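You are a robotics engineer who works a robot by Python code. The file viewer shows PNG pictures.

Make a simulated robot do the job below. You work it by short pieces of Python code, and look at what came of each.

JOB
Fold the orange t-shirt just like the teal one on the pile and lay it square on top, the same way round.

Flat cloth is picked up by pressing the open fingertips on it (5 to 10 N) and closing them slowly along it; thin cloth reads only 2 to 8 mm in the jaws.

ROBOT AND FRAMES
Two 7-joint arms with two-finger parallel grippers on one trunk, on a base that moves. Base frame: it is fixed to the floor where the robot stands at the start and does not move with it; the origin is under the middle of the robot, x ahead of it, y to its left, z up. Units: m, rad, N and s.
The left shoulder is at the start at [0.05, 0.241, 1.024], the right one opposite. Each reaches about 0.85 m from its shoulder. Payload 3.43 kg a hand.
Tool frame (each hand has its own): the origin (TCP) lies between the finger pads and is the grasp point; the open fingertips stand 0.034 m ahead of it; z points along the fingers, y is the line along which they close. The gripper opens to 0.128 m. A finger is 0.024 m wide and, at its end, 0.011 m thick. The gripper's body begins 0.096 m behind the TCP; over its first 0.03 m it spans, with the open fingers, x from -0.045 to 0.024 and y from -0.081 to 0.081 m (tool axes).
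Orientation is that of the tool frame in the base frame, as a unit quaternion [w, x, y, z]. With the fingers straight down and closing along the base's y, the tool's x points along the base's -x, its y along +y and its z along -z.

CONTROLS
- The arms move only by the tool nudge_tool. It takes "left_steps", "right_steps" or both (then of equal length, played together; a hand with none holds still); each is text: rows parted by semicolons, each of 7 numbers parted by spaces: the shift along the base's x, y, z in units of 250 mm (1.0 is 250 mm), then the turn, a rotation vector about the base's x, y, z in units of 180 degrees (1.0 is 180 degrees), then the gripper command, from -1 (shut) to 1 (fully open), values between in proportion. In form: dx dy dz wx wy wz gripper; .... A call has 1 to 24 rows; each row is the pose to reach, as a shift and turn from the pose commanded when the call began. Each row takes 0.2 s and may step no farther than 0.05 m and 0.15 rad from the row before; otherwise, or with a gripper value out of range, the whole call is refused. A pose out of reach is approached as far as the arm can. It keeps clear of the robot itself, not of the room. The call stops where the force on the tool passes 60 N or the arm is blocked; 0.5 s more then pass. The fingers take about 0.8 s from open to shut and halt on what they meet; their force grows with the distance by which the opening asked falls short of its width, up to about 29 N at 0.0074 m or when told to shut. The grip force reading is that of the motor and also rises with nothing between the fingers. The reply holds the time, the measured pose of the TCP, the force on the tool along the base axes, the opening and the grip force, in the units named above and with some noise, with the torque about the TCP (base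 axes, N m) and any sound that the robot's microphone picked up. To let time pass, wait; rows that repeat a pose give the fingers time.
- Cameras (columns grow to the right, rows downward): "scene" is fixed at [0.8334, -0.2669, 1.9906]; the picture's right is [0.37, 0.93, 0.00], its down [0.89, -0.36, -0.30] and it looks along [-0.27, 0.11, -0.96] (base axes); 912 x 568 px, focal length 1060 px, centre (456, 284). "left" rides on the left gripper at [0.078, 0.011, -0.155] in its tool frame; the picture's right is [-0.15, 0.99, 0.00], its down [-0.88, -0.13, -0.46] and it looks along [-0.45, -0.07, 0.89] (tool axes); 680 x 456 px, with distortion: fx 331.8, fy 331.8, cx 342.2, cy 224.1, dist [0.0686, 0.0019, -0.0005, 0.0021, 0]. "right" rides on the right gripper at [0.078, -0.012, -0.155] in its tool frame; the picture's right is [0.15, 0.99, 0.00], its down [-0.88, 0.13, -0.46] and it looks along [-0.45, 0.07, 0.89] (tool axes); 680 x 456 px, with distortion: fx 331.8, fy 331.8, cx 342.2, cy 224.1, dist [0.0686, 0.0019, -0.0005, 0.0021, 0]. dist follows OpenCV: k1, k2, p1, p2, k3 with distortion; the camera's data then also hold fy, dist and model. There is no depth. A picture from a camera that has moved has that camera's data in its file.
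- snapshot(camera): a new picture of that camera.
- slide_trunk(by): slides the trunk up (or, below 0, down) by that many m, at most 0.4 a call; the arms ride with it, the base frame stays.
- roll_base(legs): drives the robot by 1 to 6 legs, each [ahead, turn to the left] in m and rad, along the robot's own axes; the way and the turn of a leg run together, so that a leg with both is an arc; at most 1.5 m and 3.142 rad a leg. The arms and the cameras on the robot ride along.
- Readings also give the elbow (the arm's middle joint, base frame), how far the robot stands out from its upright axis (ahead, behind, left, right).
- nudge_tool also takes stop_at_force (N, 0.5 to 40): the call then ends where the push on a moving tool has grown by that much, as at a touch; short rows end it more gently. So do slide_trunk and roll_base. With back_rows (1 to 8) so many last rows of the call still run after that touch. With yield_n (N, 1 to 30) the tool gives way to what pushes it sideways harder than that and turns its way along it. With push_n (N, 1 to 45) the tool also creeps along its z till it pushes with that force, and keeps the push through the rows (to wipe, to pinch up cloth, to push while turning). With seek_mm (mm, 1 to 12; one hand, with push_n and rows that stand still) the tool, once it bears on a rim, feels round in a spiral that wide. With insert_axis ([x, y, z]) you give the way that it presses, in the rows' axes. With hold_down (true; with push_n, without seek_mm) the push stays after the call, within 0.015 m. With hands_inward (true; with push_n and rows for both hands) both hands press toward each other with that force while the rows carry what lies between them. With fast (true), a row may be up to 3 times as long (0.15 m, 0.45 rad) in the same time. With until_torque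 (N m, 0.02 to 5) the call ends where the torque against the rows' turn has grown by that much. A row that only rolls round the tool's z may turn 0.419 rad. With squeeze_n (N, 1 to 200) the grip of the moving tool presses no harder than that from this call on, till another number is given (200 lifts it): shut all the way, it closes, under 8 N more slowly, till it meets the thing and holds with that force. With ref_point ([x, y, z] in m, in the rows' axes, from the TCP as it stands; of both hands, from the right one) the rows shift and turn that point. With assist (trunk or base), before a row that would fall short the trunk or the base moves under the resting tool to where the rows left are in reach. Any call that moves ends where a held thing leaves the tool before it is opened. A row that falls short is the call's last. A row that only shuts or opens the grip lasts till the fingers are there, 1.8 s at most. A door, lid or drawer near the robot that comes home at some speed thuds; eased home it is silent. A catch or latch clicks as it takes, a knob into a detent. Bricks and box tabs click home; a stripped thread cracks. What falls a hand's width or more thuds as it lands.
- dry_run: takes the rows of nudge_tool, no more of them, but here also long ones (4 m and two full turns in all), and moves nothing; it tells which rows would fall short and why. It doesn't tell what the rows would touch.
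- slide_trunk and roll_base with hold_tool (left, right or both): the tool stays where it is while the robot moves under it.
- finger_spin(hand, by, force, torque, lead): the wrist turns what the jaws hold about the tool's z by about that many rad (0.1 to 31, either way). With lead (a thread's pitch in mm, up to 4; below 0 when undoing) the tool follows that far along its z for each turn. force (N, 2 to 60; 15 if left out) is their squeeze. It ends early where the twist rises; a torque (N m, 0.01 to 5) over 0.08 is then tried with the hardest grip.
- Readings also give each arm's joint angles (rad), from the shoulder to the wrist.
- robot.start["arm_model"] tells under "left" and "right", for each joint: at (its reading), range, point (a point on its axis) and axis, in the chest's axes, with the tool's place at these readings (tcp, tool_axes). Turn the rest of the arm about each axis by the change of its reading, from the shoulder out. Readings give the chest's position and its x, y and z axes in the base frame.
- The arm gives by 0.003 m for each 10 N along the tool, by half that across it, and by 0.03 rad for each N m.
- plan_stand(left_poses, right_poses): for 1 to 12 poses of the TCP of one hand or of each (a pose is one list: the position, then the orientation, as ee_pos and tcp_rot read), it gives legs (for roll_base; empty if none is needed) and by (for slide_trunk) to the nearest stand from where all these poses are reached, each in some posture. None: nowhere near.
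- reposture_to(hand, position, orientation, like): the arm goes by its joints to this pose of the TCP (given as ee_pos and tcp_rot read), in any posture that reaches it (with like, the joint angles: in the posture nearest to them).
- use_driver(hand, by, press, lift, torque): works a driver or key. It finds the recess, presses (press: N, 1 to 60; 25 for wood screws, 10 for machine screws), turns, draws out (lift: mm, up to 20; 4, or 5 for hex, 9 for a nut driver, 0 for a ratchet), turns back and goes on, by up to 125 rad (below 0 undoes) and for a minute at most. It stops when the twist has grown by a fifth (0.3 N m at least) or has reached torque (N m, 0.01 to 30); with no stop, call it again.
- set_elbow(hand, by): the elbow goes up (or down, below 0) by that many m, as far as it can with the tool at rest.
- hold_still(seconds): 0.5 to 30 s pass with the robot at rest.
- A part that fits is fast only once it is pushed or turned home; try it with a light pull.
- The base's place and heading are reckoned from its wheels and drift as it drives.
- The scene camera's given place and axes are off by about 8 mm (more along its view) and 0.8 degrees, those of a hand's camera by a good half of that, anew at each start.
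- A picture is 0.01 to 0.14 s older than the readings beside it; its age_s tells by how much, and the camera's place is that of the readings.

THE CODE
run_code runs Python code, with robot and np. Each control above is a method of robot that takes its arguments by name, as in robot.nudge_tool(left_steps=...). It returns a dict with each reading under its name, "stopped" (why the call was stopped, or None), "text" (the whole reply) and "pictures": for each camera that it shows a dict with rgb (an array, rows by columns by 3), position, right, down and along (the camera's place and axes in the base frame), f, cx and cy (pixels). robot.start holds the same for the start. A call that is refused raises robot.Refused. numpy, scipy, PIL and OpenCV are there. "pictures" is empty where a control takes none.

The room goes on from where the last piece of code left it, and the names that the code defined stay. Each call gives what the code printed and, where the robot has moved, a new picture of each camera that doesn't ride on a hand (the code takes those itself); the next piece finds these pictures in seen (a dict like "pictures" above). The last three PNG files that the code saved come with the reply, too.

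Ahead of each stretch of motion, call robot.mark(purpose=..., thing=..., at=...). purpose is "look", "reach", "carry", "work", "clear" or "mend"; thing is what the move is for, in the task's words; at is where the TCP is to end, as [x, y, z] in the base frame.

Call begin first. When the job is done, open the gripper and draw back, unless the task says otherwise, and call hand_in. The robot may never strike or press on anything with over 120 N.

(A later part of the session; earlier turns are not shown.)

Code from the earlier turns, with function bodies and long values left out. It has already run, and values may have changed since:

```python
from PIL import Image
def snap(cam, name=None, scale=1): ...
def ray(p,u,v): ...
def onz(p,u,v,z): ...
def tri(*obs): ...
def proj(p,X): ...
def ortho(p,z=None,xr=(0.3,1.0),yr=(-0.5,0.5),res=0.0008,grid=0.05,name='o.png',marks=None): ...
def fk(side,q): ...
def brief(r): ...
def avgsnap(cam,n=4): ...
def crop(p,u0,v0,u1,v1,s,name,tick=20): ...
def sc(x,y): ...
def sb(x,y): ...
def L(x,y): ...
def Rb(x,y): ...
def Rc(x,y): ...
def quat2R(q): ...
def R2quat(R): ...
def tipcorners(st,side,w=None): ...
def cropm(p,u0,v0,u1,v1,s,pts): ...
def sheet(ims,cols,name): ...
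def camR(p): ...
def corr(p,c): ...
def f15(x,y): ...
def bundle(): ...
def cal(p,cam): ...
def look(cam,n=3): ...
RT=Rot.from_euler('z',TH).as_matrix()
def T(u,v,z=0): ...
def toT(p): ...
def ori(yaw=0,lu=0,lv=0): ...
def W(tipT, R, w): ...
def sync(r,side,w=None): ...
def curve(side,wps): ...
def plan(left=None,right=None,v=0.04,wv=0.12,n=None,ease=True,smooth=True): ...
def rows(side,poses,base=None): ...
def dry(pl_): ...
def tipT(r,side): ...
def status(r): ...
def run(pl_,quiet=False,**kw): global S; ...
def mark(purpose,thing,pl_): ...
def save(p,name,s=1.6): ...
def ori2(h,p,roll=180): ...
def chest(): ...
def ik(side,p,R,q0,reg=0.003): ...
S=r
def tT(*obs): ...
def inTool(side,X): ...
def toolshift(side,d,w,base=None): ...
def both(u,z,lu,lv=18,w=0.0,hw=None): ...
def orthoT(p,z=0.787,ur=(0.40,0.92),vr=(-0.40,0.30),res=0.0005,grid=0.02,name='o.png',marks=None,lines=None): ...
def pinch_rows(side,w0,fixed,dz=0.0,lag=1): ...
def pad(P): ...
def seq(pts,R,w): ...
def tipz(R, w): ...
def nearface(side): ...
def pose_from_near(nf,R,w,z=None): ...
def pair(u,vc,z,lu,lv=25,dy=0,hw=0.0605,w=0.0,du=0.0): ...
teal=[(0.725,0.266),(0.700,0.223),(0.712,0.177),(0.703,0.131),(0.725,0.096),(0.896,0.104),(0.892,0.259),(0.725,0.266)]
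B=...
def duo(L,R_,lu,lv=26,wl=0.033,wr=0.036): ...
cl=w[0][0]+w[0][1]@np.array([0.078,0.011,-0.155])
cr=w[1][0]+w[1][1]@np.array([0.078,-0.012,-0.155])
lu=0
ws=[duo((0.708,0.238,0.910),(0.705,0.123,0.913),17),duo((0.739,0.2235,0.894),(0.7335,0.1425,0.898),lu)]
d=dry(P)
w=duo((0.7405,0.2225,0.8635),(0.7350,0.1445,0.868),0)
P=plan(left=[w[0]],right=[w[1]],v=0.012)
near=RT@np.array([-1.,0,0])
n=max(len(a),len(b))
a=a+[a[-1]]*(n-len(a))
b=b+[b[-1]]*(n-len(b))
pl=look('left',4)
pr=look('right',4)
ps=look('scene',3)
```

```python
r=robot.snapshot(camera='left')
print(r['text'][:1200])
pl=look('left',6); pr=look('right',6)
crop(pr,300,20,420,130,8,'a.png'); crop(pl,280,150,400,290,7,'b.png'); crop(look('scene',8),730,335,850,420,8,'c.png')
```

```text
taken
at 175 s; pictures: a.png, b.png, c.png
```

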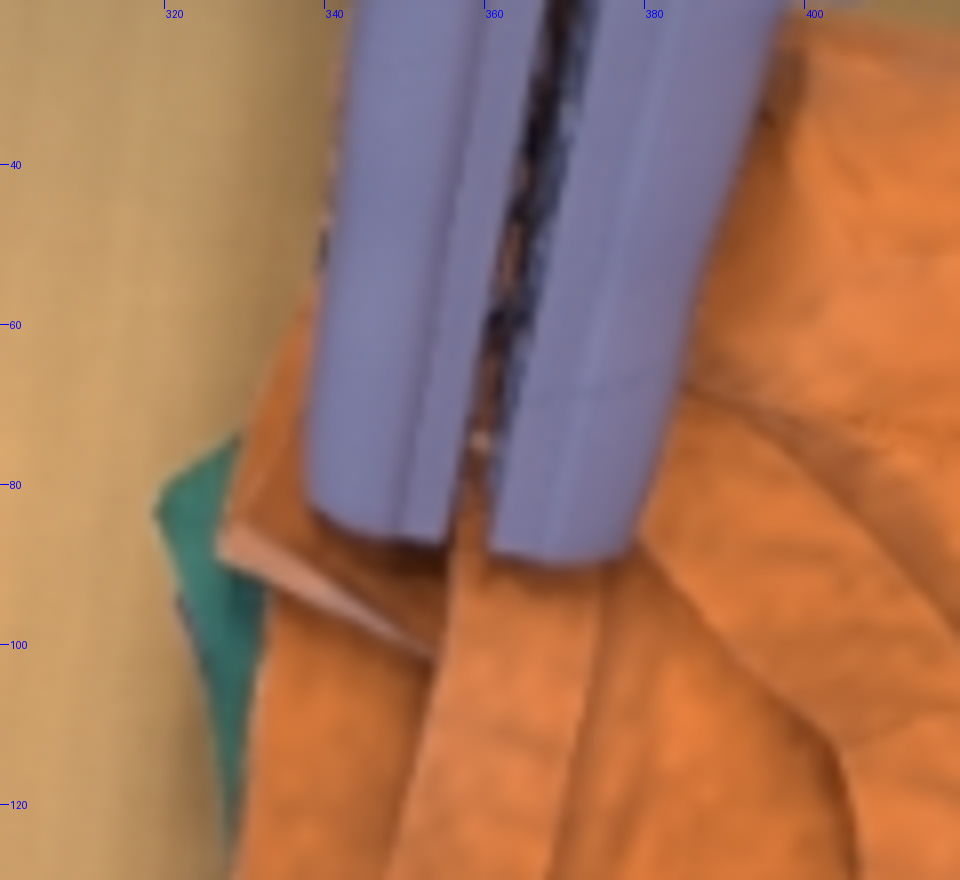

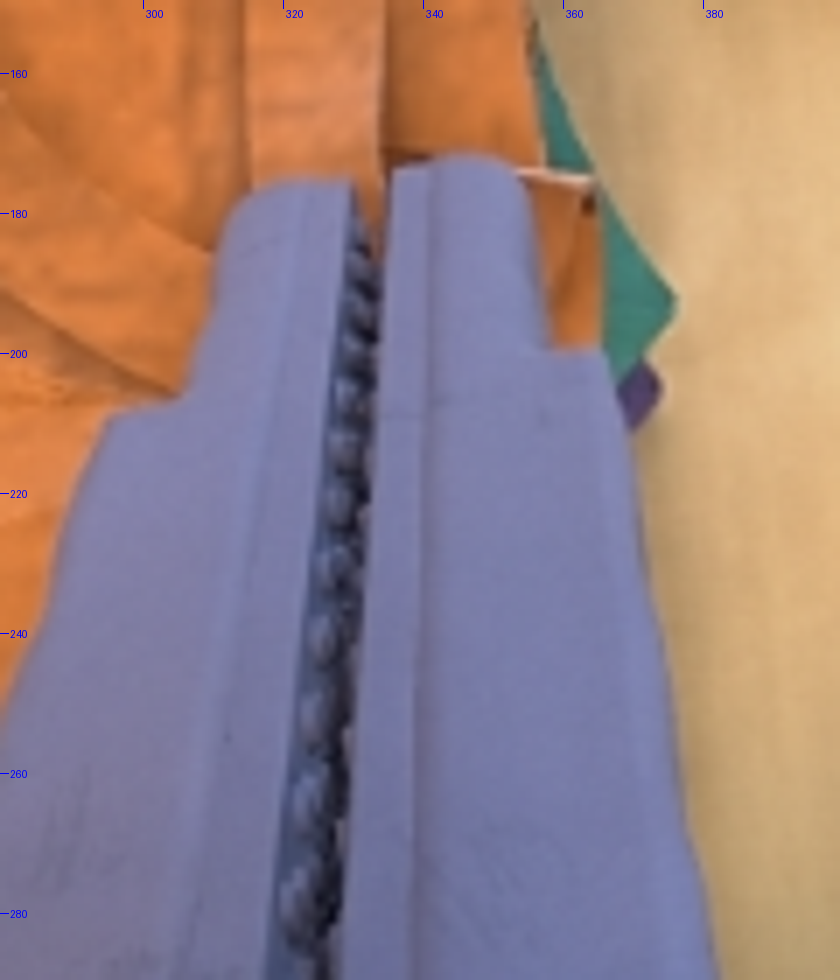

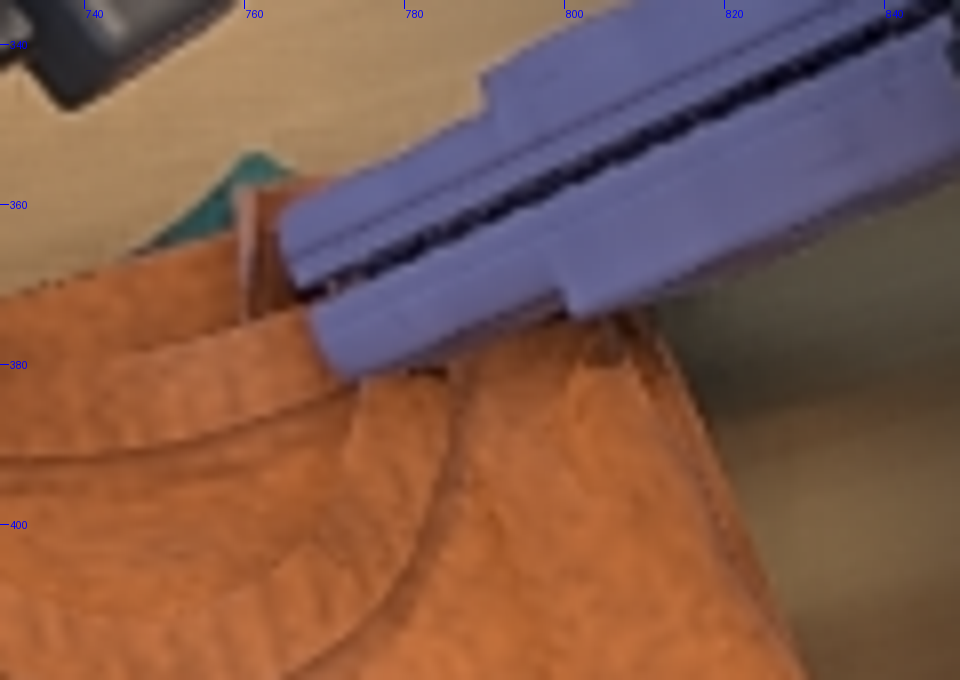

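```python
w=duo((0.7150,0.2265,0.8675),(0.7125,0.1375,0.870),0,wl=0.0,wr=0.0)
P=plan(left=[w[0]],right=[w[1]],n=4)
mark('work','collar of the orange t-shirt',P)
run(P)
pl=look('left',4); pr=look('right',4); ps=look('scene',3)
crop(pl,20,0,440,320,2.5,'l.png'); crop(pr,240,0,660,320,2.5,'r.png')
orthoT(ps,z=0.865,ur=(0.66,0.95),vr=(0.04,0.32),res=0.0003,grid=0.02,name='o.png',lines=[teal])
```

```text
t 176.4 stopped None chest z 1.1442
  left tip [0.7141 0.2264 0.8653] err [-0.001  -0.0001 -0.0022] F [1.5, -2.2, -1.6] w 0.0 g 22.9 q [1.489, 1.059, -1.569, 1.543, -1.199, 1.297, -1.145] elb [0.488, 0.418, 1.13]
  right tip [0.7122 0.1365 0.8661] err [-0.0002 -0.0007 -0.0038] F [1.4, 0.4, -1.6] w 0.002 g 29.6 q [1.609, -0.042, -1.752, 1.134, -1.246, 1.021, -0.483] elb [0.546, -0.304, 1.152]
  >> left joints allow a turn about the tool's z of: [1.745, -4.189]
  >> right joints allow a turn about the tool's z of: [3.84, -2.443]
at 178 s; pictures: scene, l.png, r.png, o.png
```

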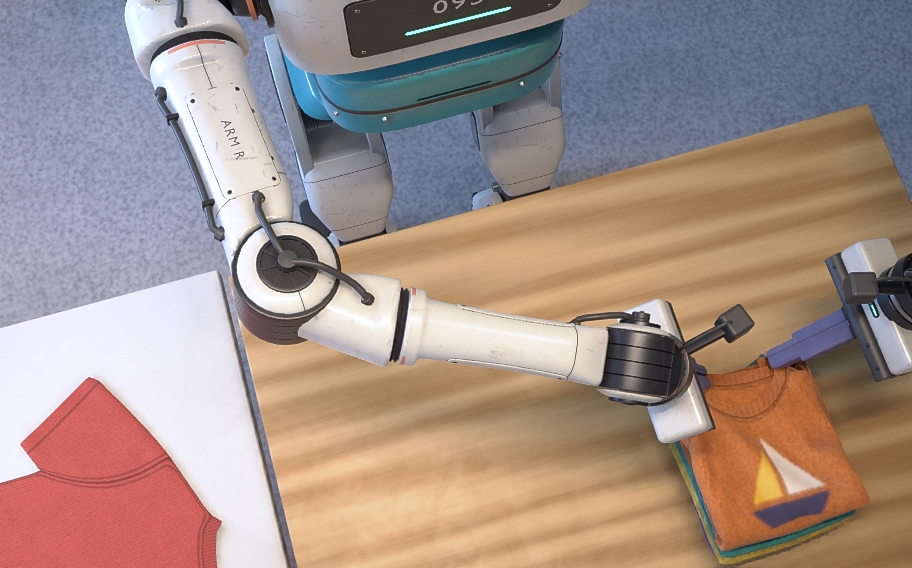

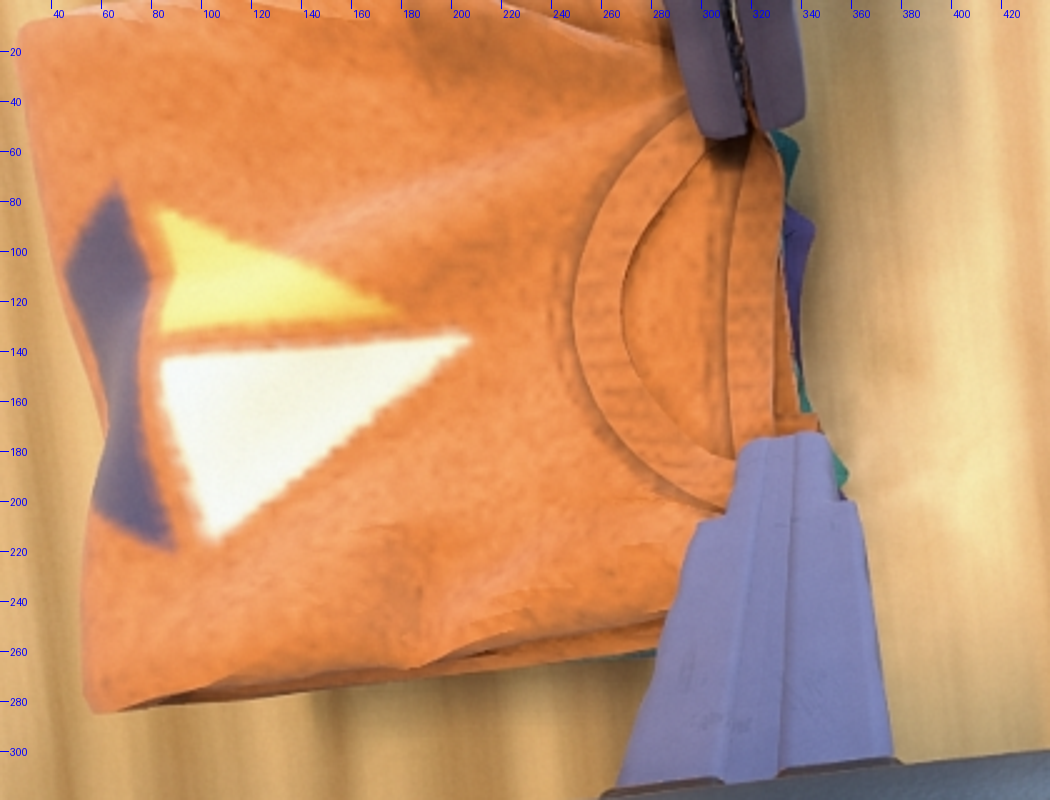

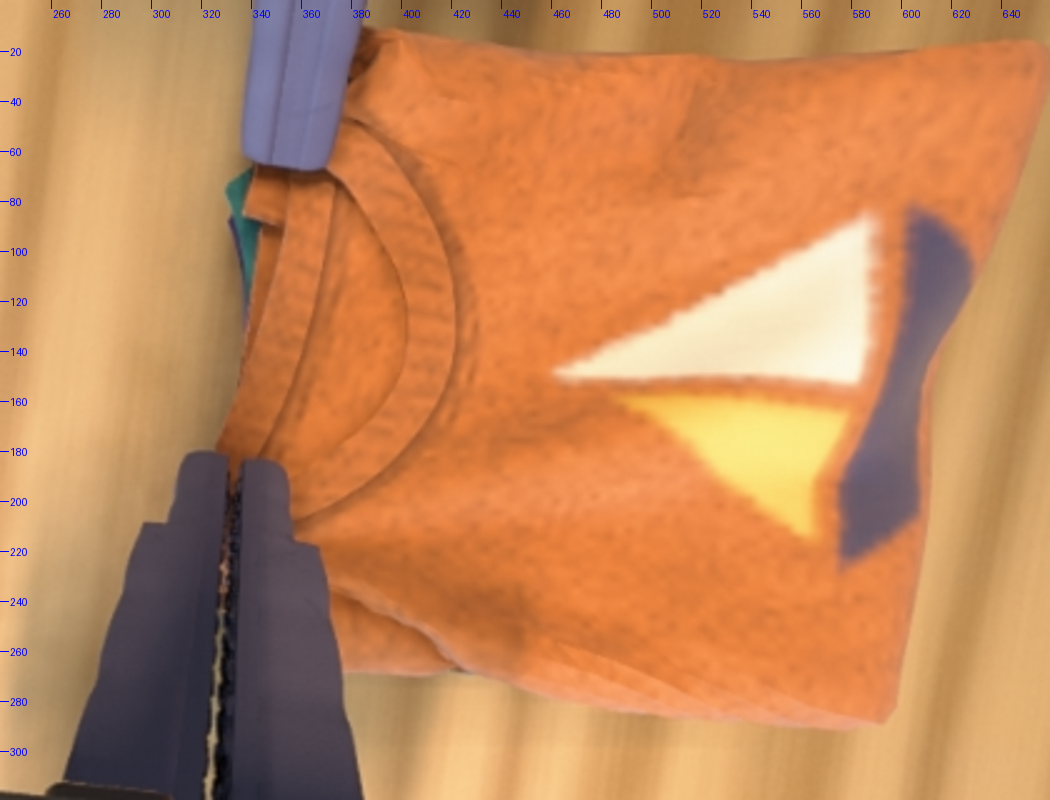

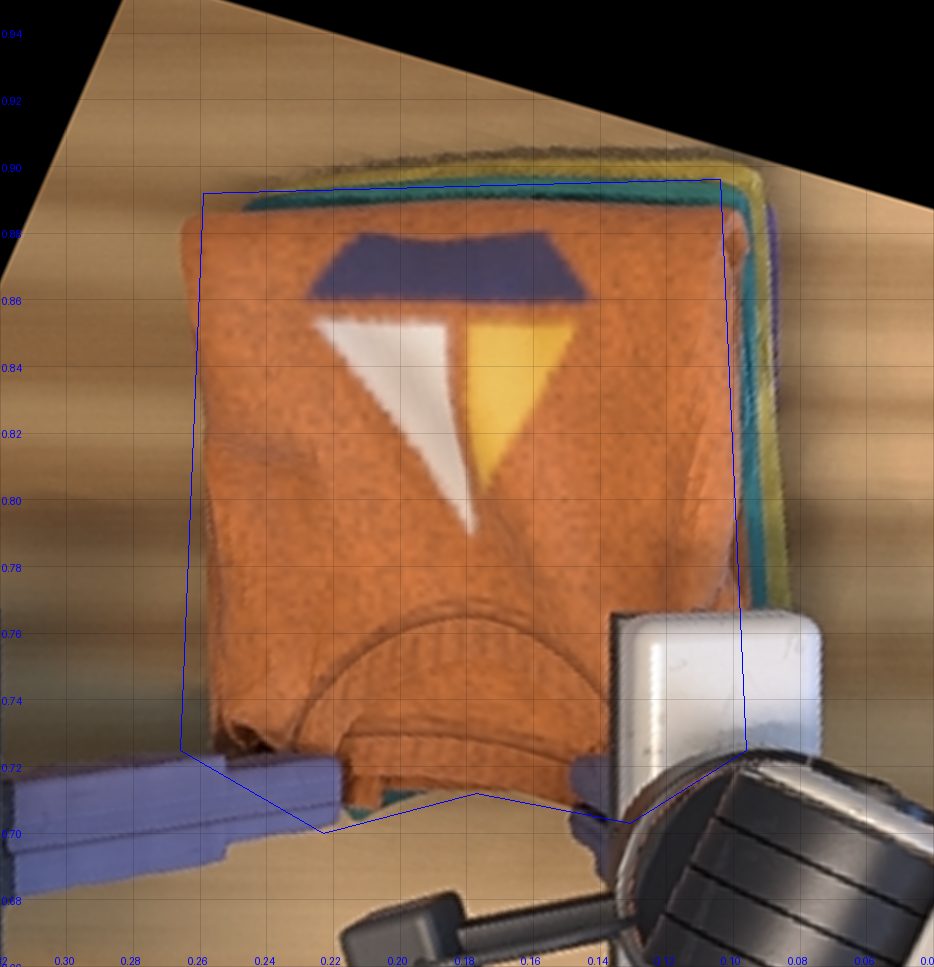

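```python
L0=np.array((0.7150,0.2265,0.8675)); R0=np.array((0.7125,0.1375,0.870))
rowsL=[];rowsR=[]
for du,dz in ((-0.001,0.0005),(-0.004,0.002),(-0.007,0.003),(-0.007,0.003)):
    w=duo(L0+[du,0,dz],R0+[du,0,dz],0,wl=0.02,wr=0.02); rowsL.append(w[0]); rowsR.append(w[1])
fin=duo((0.62,0.30,0.985),(0.60,-0.06,0.985),8,18,wl=0.06,wr=0.06)
robot.mark(purpose='clear',thing='orange t-shirt on the pile',at=[float(x) for x in fin[0][0].round(3)])
run({'left':rowsL,'right':rowsR})
w=duo((0.700,0.236,0.905),(0.697,0.126,0.908),3,26,wl=0.028,wr=0.028)
if min(S['left_opening'] if 'left_opening' in S else 1,1)>0.01:
    pass
print([k for k in S if 'open' in k or 'width' in k or 'grip' in k])
pl=look('left',3); pr=look('right',3)
crop(pl,20,0,440,320,2.5,'l.png'); crop(pr,240,0,660,320,2.5,'r.png')
P=plan(left=[w[0],fin[0]],right=[w[1],fin[1]],v=0.035,wv=0.1); print(dry(P)['text'])
```

```text
t 178.6 stopped None chest z 1.1441
  left tip [0.7073 0.2256 0.8683] err [-0.0008 -0.0009 -0.0022] F [1.1, -0.2, -1.5] w 0.02 g 0.1 q [1.492, 1.08, -1.567, 1.58, -1.203, 1.297, -1.127] elb [0.483, 0.422, 1.131]
  right tip [0.7046 0.1365 0.8687] err [-0.0009 -0.0006 -0.0042] F [1.3, -0.1, -1.7] w 0.02 g 0.1 q [1.62, -0.03, -1.756, 1.178, -1.255, 1.011, -0.452] elb [0.546, -0.308, 1.156]
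  >> left joints allow a turn about the tool's z of: [1.92, -4.189]
  >> right joints allow a turn about the tool's z of: [3.84, -2.443]
['left_width', 'left_grip_force', 'right_width', 'right_grip_force']
10 rows: every row is in reach
every row is in reach
at 179 s; pictures: scene, l.png, r.png
```

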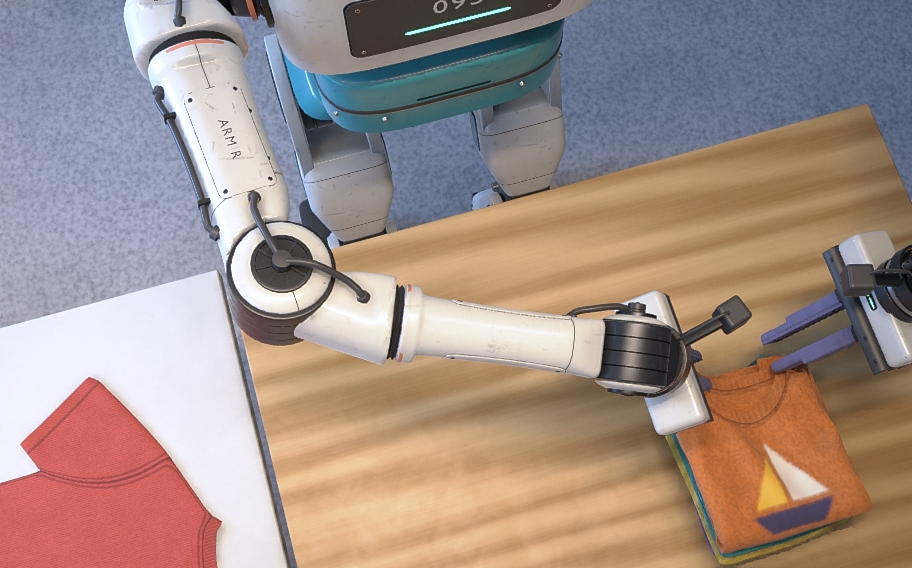

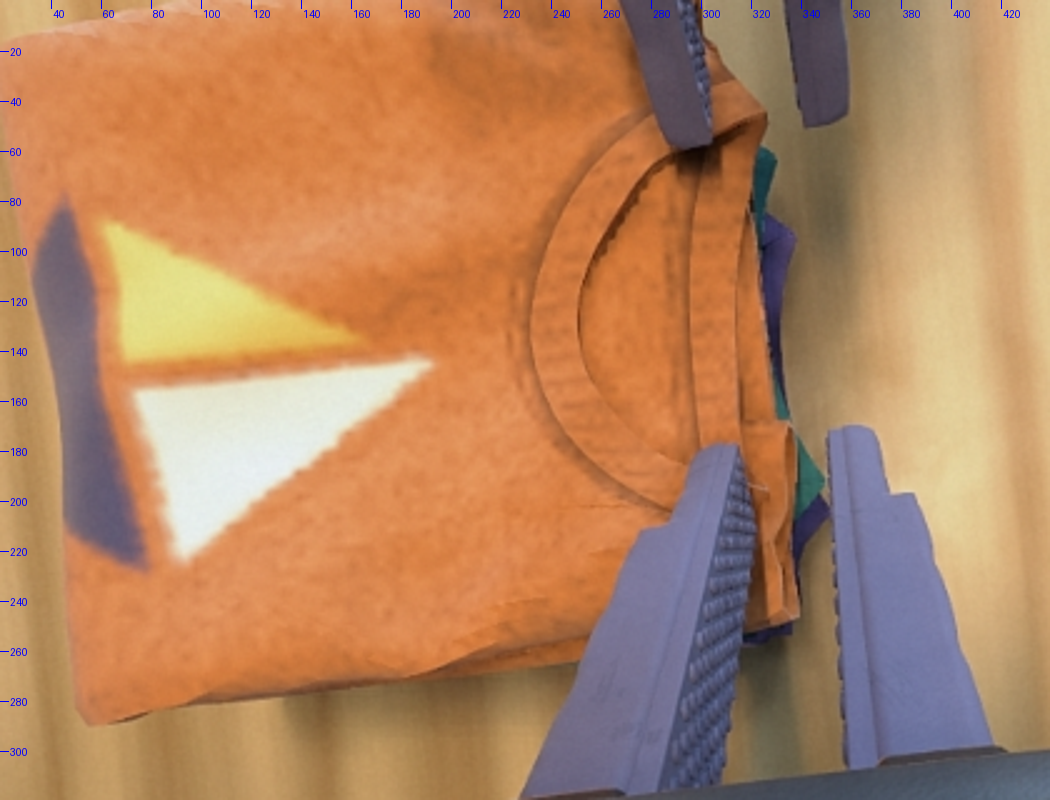

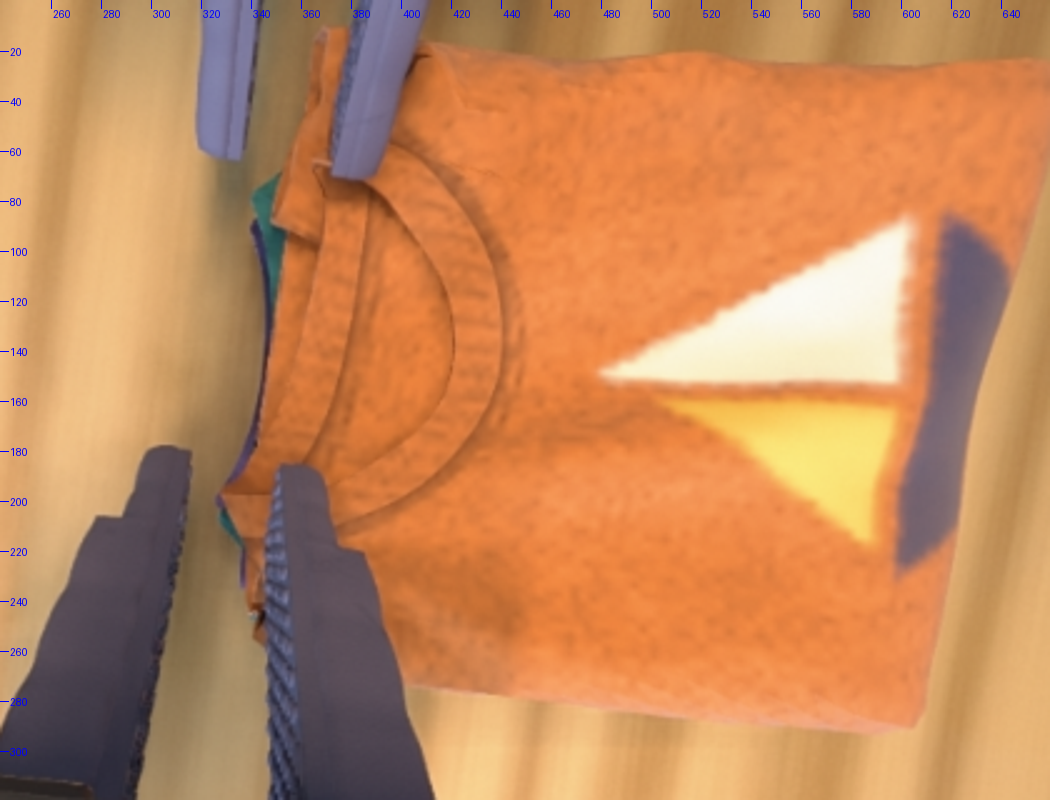

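```python
fin=duo((0.61,0.29,0.975),(0.60,-0.04,0.975),12,20,wl=0.128,wr=0.128)
w=duo((0.700,0.236,0.905),(0.697,0.126,0.908),3,26,wl=0.026,wr=0.026)
P=plan(left=[w[0],fin[0]],right=[w[1],fin[1]],v=0.03,wv=0.1); d=dry(P); print(d['text'])
if 'every row' in d['text']:
    mark('clear','orange t-shirt on the pile',P)
    run(P)
    pl=look('left',4); pr=look('right',4); ps=look('scene',8)
    save(pl,'l.png',1.5); save(pr,'r.png',1.5)
    A=orthoT(ps,z=0.862,ur=(0.68,0.92),vr=(0.07,0.29),res=0.00035,grid=0.02,name=None,lines=[teal])
    I=Image.new('RGB',(A.width*2,A.height)); I.paste(A,(0,0)); I.paste(B,(A.width,0)); I.save('o.png')
```

```text
11 rows: every row is in reach
every row is in reach
t 181.8 stopped None chest z 1.1444
  left tip [0.6092 0.2892 0.973 ] err [-0.0006 -0.0008 -0.0019] F [0.7, -0.9, -1.7] w 0.128 g 0.1 q [1.67, 1.55, -1.403, 2.086, -1.251, 1.443, -0.998] elb [0.352, 0.483, 1.15]
  right tip [ 0.5985 -0.0407  0.9709] err [-0.0013 -0.0005 -0.004 ] F [1.6, 0.1, -2.3] w 0.1276 g 0.0 q [2.054, 0.569, -1.796, 2.162, -1.408, 1.037, 0.014] elb [0.46, -0.478, 1.267]
  >> left joints allow a turn about the tool's z of: [1.92, -4.014]
  >> right joints allow a turn about the tool's z of: [4.014, -2.967]
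at 182 s; pictures: scene, l.png, r.png, o.png
```

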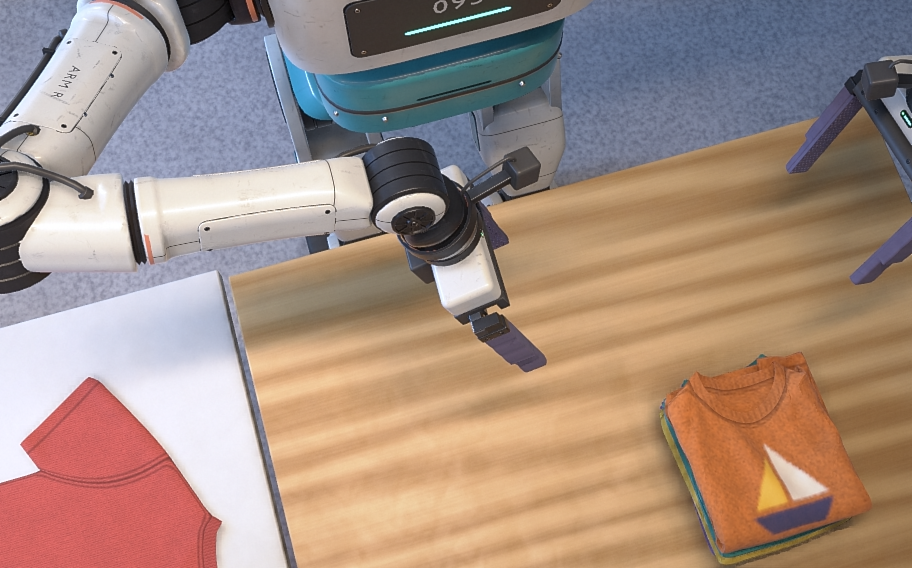

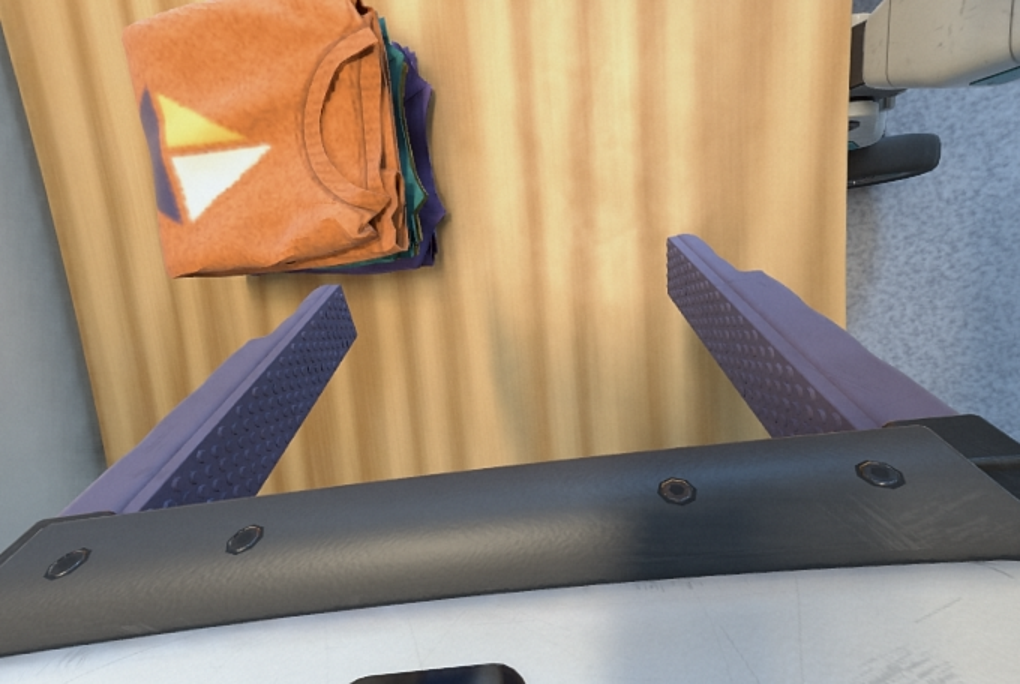

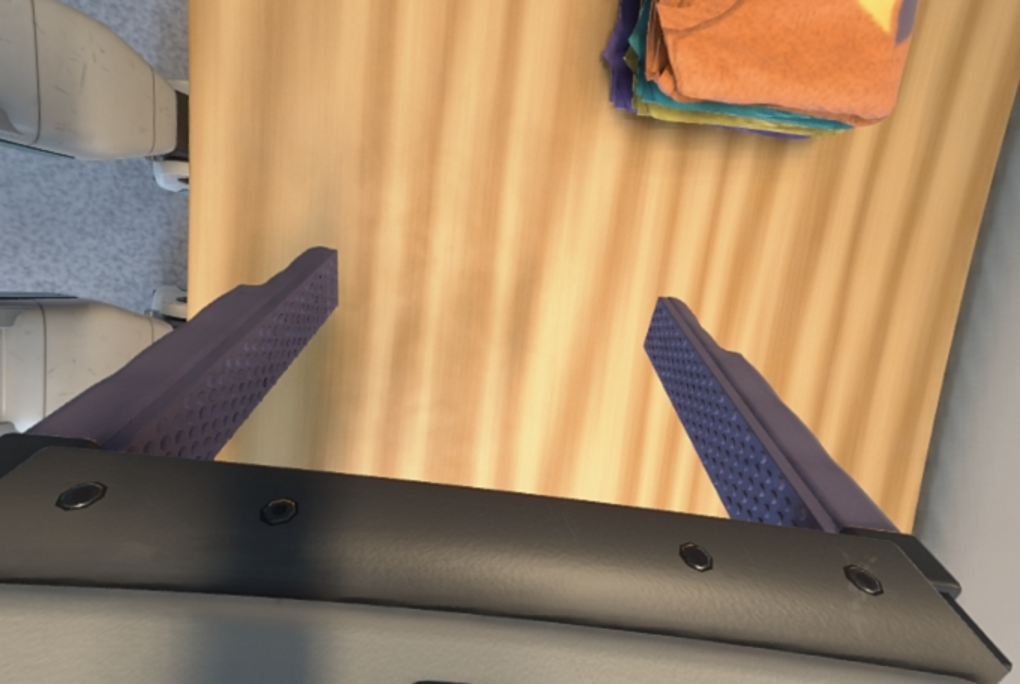

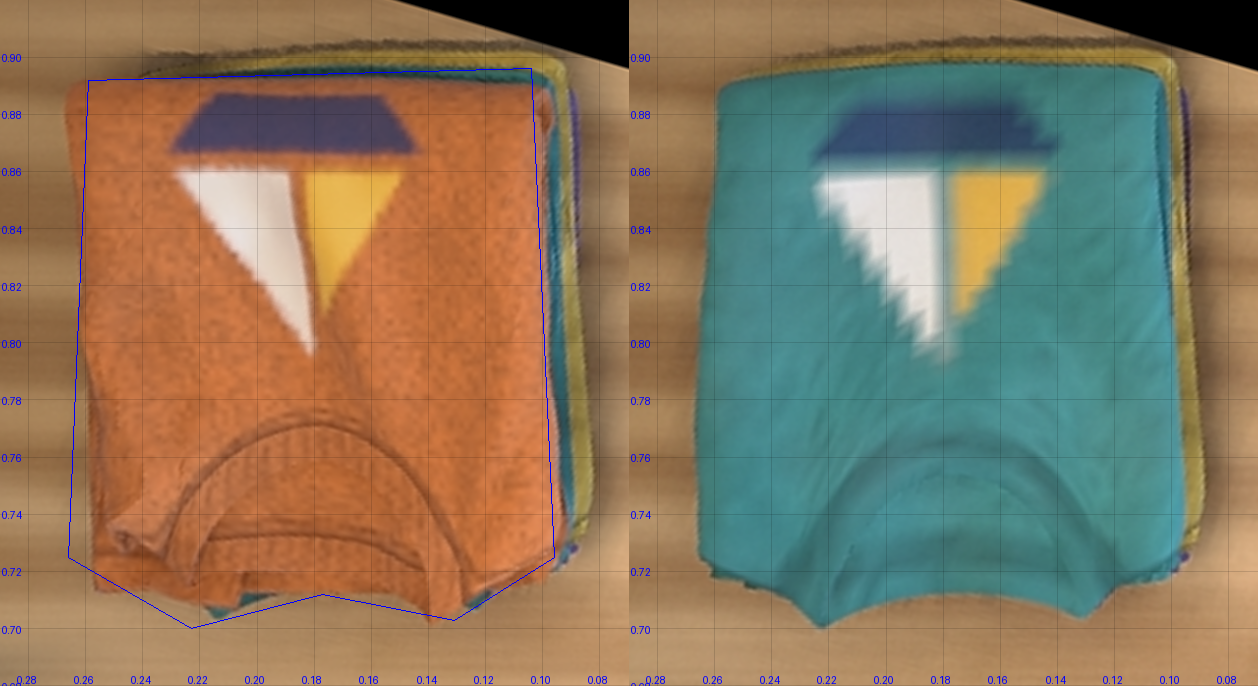

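```python
ps2_=look('scene',4)
a=robot.start['pictures']['scene']['rgb']; b=ps2_['rgb']
I=Image.new('RGB',(912,1136)); I.paste(Image.fromarray(a),(0,0)); I.paste(Image.fromarray(b),(0,568)); I.save('cmp.png')
print('change on the pile since the last picture',np.abs(ps2_['rgb'][345:565,655:880].astype(float)-ps['rgb'][345:565,655:880]).mean())
crop(ps2_,645,335,890,568,4,'s.png')
```

```text
change on the pile since the last picture 0.37795959595959594
at 182 s; pictures: cmp.png, s.png
```

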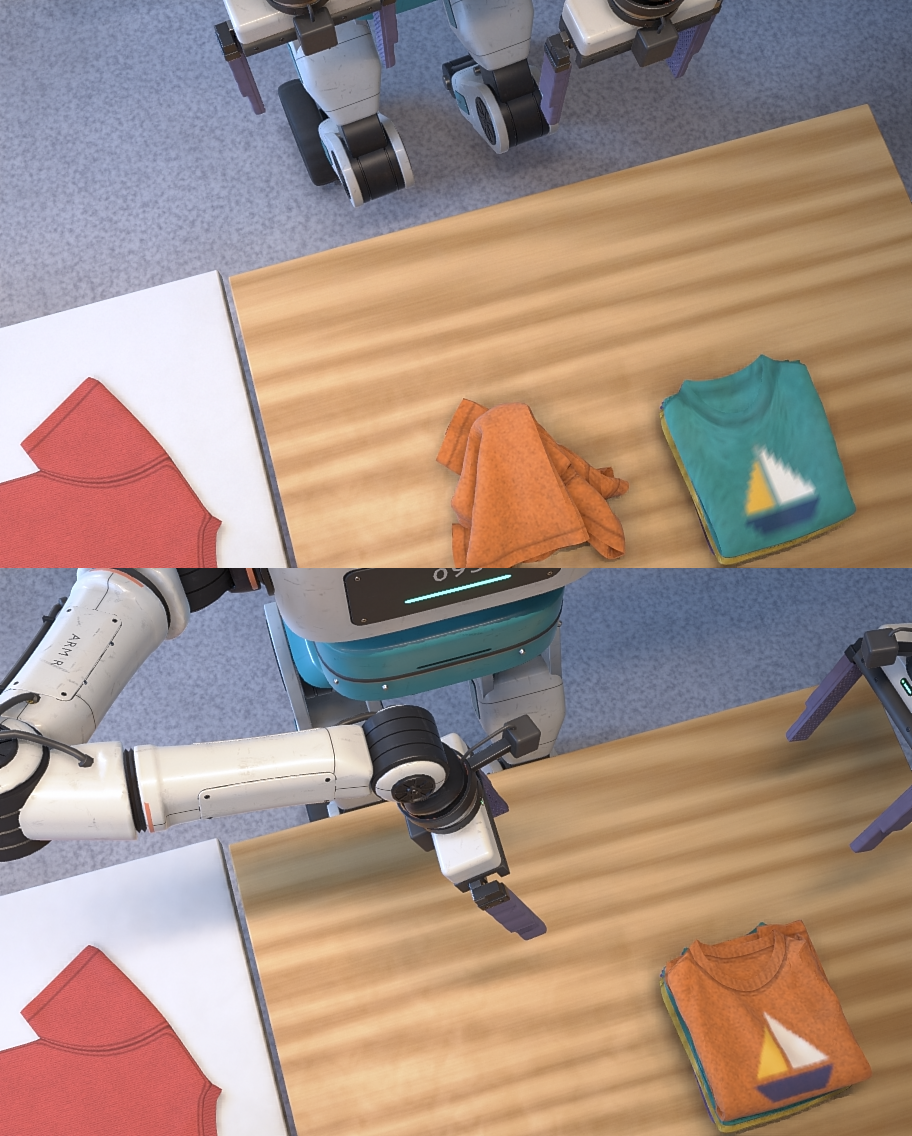

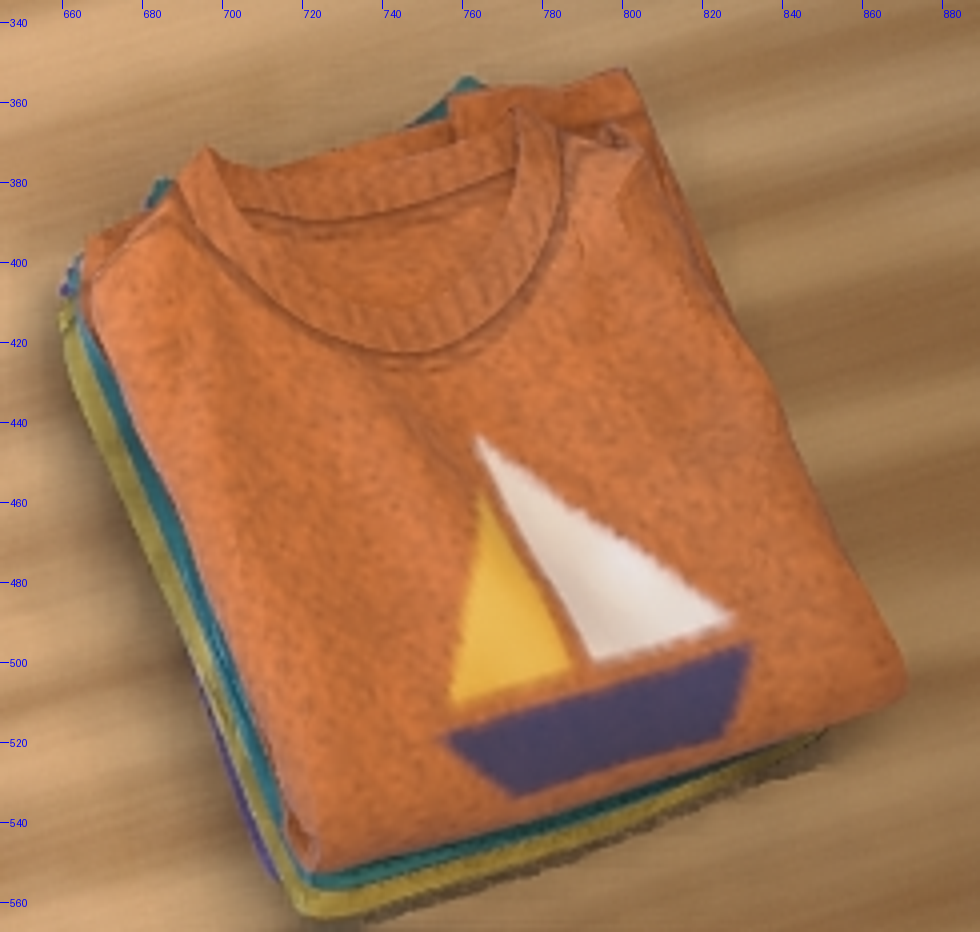

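Request:
hand_in()

```text
Handed in.
```

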